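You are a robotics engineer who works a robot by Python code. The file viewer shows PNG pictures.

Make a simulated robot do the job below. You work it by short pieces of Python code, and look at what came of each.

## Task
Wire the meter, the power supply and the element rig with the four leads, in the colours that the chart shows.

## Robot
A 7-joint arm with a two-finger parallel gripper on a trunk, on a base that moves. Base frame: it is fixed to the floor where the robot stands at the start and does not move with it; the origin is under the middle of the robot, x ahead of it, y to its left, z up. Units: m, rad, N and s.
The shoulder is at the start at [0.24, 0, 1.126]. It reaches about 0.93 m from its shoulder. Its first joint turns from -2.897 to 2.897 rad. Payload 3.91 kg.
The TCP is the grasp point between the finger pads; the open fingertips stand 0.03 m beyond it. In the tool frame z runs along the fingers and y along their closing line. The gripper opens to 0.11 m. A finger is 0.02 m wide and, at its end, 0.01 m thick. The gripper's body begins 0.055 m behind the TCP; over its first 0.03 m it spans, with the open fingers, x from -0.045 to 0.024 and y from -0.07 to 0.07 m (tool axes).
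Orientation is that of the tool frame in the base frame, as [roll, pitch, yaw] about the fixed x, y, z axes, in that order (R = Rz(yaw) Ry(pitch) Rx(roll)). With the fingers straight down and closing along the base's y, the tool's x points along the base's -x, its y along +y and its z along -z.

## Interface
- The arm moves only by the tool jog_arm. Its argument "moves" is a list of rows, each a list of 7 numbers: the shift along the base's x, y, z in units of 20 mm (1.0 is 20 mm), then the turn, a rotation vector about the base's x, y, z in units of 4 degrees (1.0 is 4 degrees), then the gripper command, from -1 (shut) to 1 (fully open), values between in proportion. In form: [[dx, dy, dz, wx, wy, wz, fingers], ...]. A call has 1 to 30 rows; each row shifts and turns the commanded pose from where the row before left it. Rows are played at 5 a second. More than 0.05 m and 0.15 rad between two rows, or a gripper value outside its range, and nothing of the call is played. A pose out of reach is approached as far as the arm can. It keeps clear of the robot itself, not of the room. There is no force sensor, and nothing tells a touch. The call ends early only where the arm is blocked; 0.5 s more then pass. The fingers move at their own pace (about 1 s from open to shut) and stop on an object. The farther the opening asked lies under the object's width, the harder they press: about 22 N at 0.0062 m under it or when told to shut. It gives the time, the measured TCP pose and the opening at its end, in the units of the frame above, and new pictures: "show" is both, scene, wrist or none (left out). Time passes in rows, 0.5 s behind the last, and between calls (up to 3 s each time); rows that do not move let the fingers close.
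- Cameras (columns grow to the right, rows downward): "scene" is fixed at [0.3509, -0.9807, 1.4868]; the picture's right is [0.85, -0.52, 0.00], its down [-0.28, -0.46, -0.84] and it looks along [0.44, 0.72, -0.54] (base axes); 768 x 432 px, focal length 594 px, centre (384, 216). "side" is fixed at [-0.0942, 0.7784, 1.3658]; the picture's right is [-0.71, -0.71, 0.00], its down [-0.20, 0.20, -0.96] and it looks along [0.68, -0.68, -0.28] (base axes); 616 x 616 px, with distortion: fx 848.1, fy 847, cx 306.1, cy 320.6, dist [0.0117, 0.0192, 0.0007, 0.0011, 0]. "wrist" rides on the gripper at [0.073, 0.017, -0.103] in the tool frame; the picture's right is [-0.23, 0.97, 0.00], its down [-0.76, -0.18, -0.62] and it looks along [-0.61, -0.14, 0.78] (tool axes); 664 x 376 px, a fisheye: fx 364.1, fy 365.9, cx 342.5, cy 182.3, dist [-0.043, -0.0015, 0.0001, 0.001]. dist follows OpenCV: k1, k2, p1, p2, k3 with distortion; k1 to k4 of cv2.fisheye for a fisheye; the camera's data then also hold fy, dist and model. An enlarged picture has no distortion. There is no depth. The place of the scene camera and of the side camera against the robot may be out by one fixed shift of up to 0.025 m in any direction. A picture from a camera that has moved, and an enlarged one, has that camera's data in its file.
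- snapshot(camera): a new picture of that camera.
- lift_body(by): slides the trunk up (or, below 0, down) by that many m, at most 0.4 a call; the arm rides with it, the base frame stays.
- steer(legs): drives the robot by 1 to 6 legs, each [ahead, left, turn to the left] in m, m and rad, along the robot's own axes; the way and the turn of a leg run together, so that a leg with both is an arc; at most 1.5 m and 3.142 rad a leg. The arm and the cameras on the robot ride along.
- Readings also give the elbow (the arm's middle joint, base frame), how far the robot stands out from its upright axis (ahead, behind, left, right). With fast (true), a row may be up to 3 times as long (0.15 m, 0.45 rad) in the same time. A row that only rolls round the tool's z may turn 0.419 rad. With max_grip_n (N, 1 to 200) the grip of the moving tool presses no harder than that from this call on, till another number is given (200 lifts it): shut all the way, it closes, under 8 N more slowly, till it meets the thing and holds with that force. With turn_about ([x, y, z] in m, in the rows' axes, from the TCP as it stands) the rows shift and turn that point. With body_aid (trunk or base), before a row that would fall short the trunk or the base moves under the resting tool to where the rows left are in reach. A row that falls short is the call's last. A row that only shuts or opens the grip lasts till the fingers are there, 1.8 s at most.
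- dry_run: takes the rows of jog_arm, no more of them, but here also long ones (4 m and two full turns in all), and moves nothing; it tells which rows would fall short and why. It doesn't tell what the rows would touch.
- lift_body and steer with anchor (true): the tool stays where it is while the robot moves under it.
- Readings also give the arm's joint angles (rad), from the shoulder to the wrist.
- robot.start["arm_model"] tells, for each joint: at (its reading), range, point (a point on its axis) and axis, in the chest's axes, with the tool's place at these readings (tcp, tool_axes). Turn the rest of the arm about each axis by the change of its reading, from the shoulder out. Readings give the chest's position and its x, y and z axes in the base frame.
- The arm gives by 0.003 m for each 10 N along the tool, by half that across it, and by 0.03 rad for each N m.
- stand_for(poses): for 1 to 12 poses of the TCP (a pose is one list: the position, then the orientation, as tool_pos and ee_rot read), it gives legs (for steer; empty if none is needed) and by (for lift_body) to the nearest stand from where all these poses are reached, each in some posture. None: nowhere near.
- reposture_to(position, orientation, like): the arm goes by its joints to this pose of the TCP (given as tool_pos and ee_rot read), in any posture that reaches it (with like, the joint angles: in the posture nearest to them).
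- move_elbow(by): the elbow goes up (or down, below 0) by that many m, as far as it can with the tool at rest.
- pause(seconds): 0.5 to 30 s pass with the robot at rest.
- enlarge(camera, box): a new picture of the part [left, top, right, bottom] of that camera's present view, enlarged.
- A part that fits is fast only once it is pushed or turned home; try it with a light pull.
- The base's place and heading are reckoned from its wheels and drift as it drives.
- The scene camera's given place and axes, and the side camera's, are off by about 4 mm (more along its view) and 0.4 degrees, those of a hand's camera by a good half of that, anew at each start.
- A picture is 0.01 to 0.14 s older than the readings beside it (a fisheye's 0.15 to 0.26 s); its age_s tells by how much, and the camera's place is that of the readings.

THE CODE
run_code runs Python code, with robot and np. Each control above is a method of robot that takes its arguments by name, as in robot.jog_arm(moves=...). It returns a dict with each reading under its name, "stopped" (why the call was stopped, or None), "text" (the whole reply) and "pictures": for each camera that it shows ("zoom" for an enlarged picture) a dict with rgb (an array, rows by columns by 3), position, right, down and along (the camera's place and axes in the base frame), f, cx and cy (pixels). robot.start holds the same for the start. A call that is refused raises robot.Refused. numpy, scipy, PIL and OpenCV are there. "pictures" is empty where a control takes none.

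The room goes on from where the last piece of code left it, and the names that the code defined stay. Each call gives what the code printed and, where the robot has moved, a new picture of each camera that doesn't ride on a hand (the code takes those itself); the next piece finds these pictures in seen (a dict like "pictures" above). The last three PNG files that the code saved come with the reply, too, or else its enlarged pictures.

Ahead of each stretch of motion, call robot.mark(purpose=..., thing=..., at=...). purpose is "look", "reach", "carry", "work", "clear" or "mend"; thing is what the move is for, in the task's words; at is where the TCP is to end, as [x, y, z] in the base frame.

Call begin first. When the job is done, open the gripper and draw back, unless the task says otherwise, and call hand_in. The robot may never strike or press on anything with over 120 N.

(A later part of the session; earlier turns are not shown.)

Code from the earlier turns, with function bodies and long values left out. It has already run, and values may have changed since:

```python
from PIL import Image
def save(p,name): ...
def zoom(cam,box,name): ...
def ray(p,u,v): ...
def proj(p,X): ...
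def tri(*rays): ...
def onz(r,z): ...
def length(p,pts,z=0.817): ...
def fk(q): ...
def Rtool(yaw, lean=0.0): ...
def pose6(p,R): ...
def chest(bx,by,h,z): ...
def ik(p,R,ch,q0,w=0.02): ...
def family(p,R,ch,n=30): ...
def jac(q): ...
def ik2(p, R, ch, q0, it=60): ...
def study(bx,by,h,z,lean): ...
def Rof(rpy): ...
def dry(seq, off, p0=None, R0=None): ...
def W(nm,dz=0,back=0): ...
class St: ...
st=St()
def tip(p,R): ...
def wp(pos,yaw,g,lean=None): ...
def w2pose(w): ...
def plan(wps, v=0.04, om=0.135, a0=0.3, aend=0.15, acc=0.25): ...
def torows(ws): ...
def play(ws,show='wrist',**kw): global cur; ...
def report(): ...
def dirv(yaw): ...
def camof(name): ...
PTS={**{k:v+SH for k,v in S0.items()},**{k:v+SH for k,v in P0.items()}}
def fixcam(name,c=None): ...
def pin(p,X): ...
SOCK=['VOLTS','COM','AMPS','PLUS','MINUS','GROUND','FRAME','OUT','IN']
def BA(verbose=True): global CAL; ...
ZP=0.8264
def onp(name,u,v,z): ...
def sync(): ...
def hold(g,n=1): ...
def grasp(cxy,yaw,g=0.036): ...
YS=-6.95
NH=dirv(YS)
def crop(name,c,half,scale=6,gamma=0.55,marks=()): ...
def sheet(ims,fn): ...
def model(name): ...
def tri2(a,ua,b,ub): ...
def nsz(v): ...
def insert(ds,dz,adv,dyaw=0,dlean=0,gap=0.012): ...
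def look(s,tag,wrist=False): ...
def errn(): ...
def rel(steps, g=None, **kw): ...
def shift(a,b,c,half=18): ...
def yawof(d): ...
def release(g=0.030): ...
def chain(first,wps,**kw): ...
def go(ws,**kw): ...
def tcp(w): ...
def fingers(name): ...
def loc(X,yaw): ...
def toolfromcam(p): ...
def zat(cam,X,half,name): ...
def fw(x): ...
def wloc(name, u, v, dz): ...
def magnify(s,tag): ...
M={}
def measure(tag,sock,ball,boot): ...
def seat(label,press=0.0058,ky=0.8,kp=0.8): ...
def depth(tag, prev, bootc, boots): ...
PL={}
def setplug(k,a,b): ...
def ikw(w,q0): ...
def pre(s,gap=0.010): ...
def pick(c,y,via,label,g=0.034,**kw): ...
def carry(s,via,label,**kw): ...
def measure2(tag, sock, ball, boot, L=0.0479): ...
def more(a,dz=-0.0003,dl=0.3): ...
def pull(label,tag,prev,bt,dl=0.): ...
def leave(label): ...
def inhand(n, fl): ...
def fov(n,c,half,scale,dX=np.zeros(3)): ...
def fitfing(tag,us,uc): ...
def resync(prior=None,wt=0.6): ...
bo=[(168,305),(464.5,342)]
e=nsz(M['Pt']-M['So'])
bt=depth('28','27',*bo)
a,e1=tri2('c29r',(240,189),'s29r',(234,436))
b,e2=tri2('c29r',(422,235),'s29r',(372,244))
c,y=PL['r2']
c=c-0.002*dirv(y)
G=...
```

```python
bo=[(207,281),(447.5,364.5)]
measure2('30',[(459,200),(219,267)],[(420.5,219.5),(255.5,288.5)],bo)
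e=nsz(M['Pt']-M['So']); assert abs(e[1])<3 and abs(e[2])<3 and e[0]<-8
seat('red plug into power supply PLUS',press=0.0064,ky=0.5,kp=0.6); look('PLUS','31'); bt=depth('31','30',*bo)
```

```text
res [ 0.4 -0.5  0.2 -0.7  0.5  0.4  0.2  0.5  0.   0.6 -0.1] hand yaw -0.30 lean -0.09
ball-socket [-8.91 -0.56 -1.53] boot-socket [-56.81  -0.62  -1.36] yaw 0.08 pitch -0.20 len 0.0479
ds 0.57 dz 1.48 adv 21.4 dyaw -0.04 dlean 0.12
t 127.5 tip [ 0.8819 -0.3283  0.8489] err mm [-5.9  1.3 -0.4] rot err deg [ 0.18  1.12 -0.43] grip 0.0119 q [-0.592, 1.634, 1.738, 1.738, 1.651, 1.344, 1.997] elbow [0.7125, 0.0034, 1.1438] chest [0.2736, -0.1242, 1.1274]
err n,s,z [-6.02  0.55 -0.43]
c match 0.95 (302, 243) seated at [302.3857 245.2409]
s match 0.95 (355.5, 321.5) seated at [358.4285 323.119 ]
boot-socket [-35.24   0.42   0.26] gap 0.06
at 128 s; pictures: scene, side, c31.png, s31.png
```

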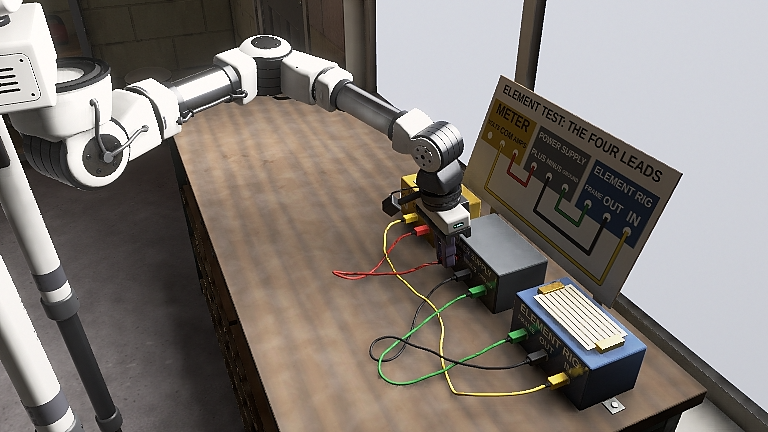

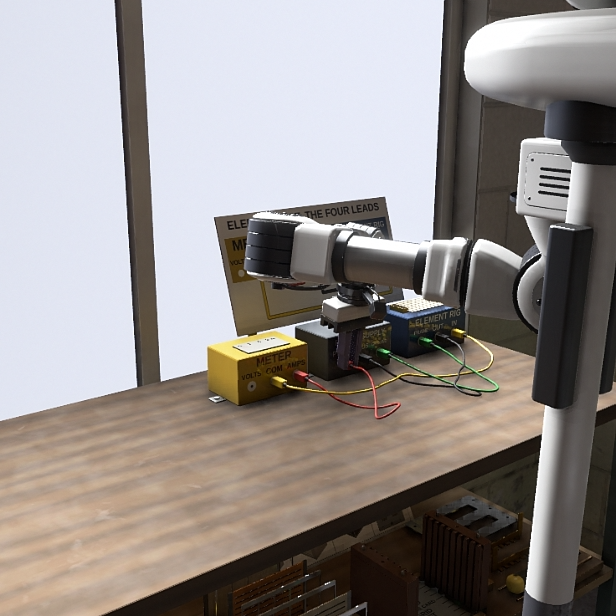

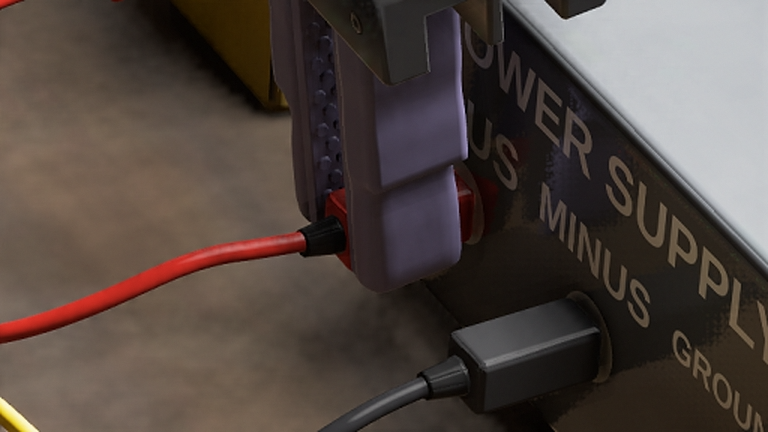

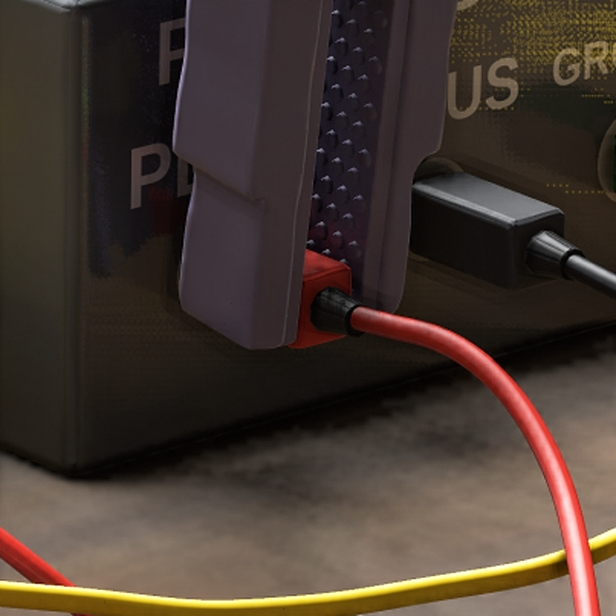

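```python
pull('light pull on the red plug in PLUS','32','31',bt)
sh=shift('c31','c32',bt[0]); assert abs(sh[0])<2, sh
G=st.w[:3].copy()
ws=chain(release(),[wp(G+[-0.006,0,0.075],YS,0.032),wp([0.79,-0.31,1.0],YS,0.07,6),wp([0.68,-0.30,1.04],YS,0.11,4)],v=0.04,aend=0.2)
robot.mark(purpose='clear',thing='red plug in PLUS; hand away from the leads',at=tcp(ws[-1]))
go(ws,show='none')
zoom('side',[235,340,325,430],'f1'); zoom('side',[320,315,410,405],'f2'); zoom('side',[400,295,490,385],'f3')
```

```text
t 128.3 tip [ 0.882  -0.3281  0.8486] err mm [ 1.3  0.6 -1.2] rot err deg [-0.13  0.12 -0.57] grip 0.0119 q [-0.6, 1.635, 1.738, 1.759, 1.667, 1.333, 1.984] elbow [0.7052, 0.0053, 1.145] chest [0.2744, -0.123, 1.1252]
err n,s,z [ 1.25  0.8  -1.22]
sleeve moved px (np.float32(-1.09), np.float32(1.51), 0.97) (np.float32(-1.23), np.float32(3.82), 0.97)
13 every row is in reach
t 131.7 tip [ 0.6815 -0.298   1.0425] err mm [1.3 1.9 2.5] rot err deg [ 0.04 -0.42  0.05] grip 0.1099 q [-0.836, 1.899, 1.244, 2.281, 1.189, 1.587, 1.649] elbow [0.6493, 0.0646, 1.2556] chest [0.2749, -0.1246, 1.1273]
at 132 s; pictures: scene, side, f1.png, f2.png, f3.png
```

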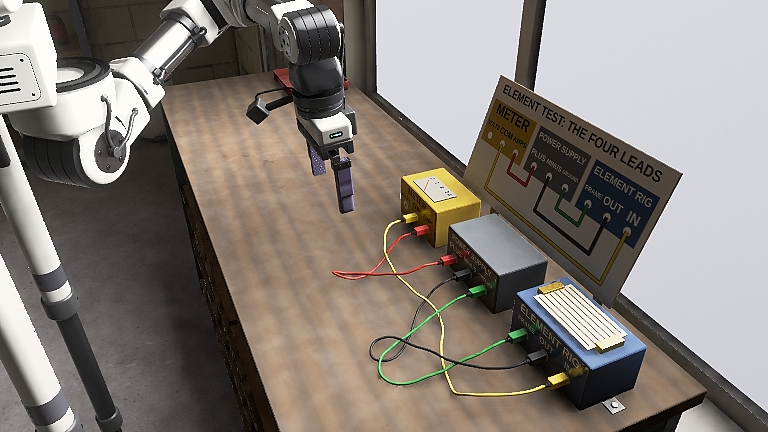

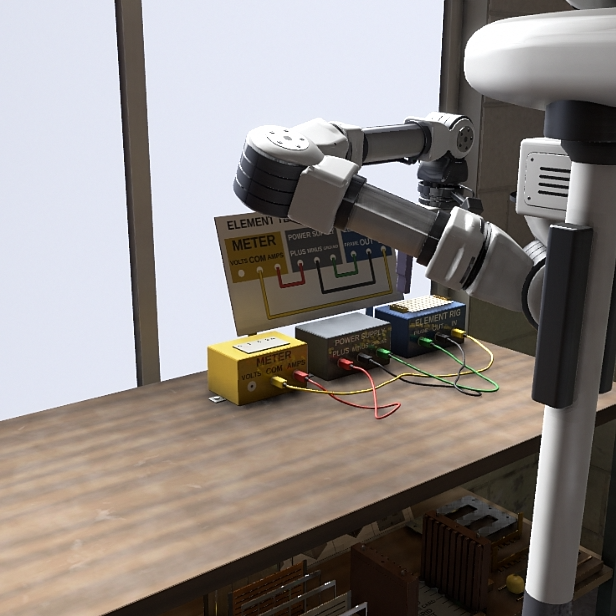

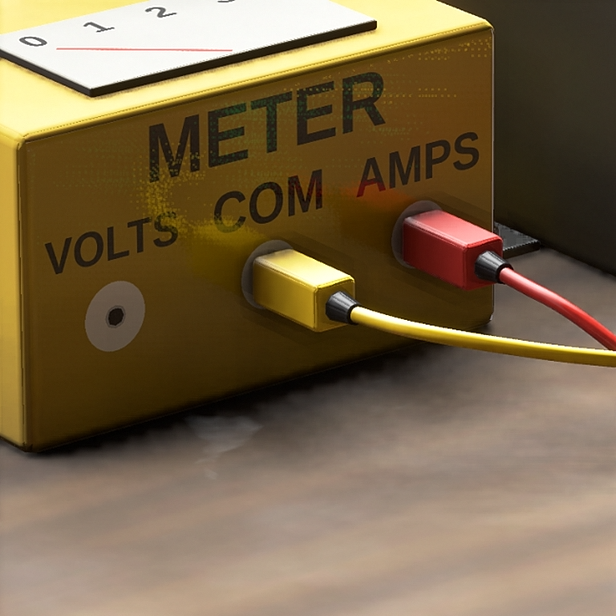

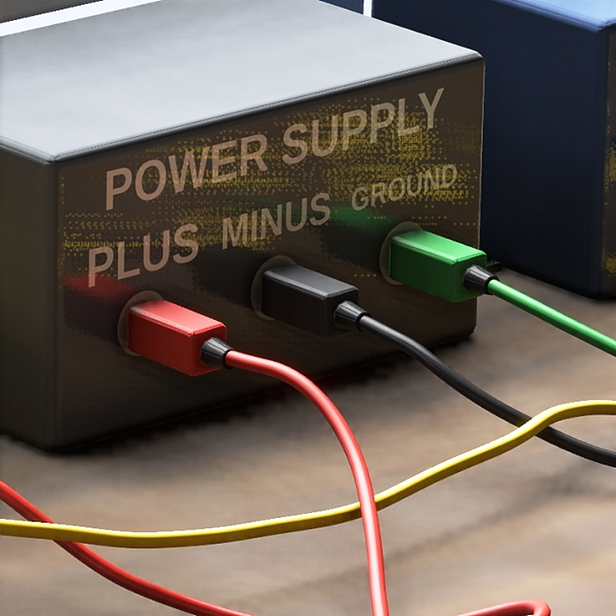

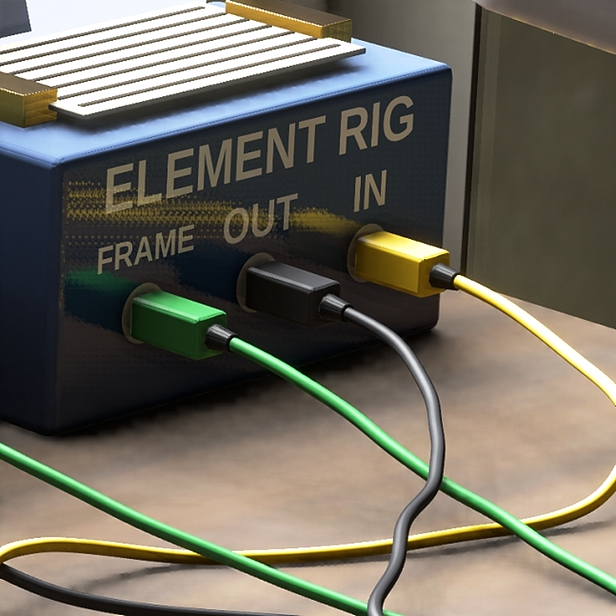

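```python
ims=[]
for s in SOCK[1:]:
    zat('scene',PTS[s]-0.018*NH,24,'fin'+s); p=fixcam('fin'+s)
    b=pin(p,PTS[s]-0.0354*NH); f=pin(p,PTS[s])
    ims.append(crop('fin'+s,(b+f)/2,125,1,0.55,[(b,(0,255,255))]).resize((375,375),Image.BICUBIC))
o=Image.new('RGB',(1500,750))
for i,im in enumerate(ims): o.paste(im,(375*(i%4),375*(i//4)))
zoom('scene',[300,130,700,420],'overview')
import os
for s in SOCK[1:]: os.remove('fin'+s+'.png')
o.save('m.png')
```

```text
at 132 s; pictures: overview.png, m.png
```

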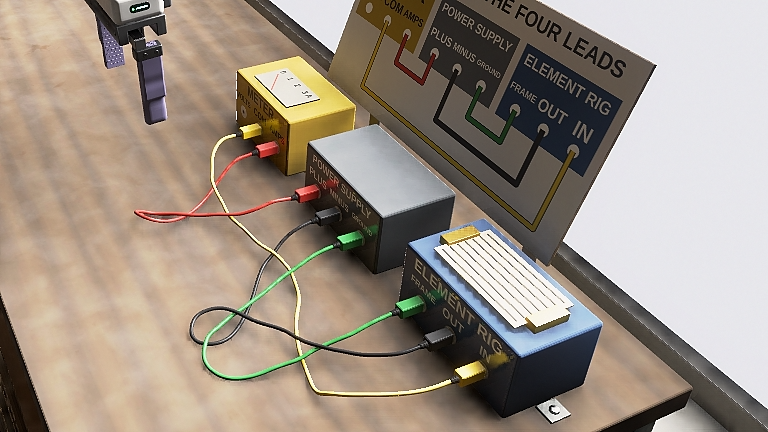

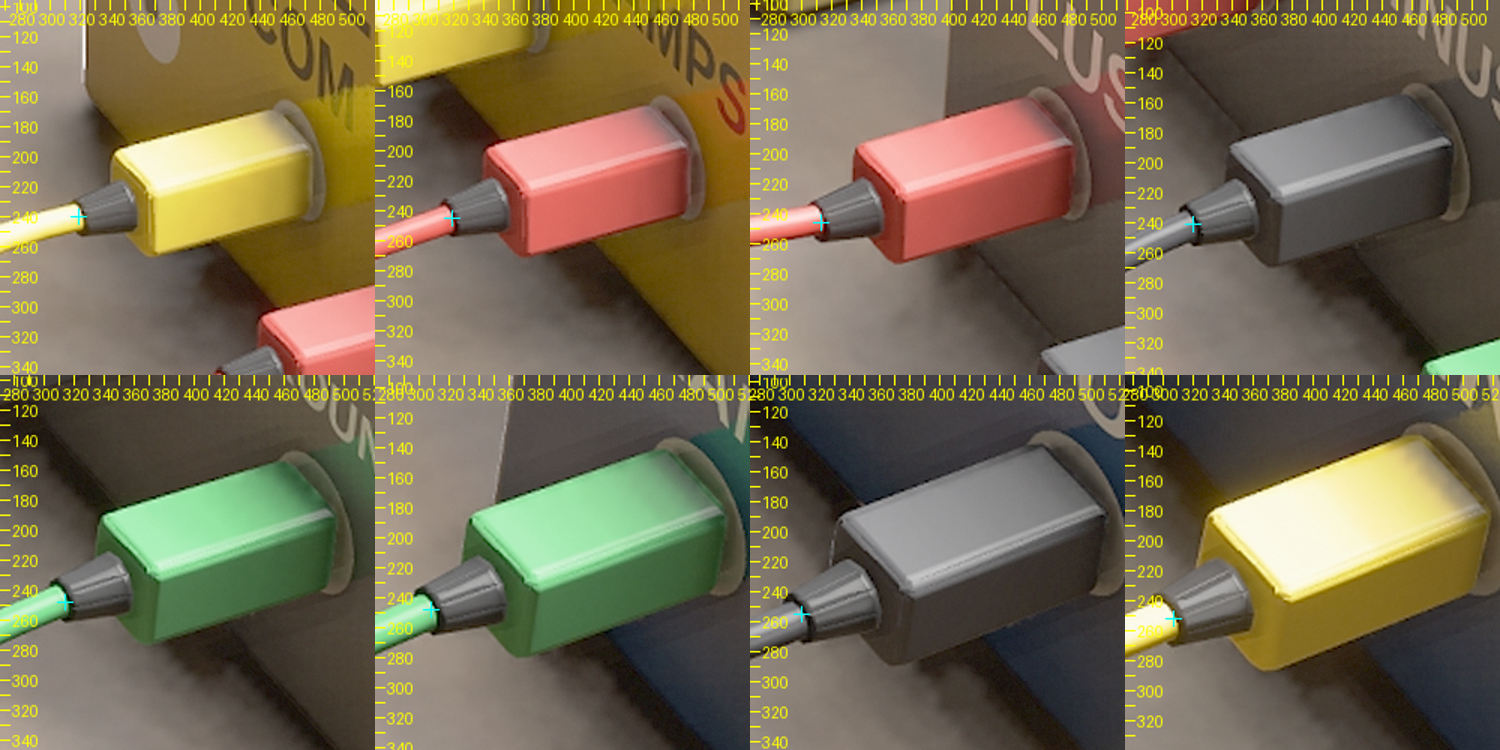

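Request:
hand_in()

```text
Handed in.
```

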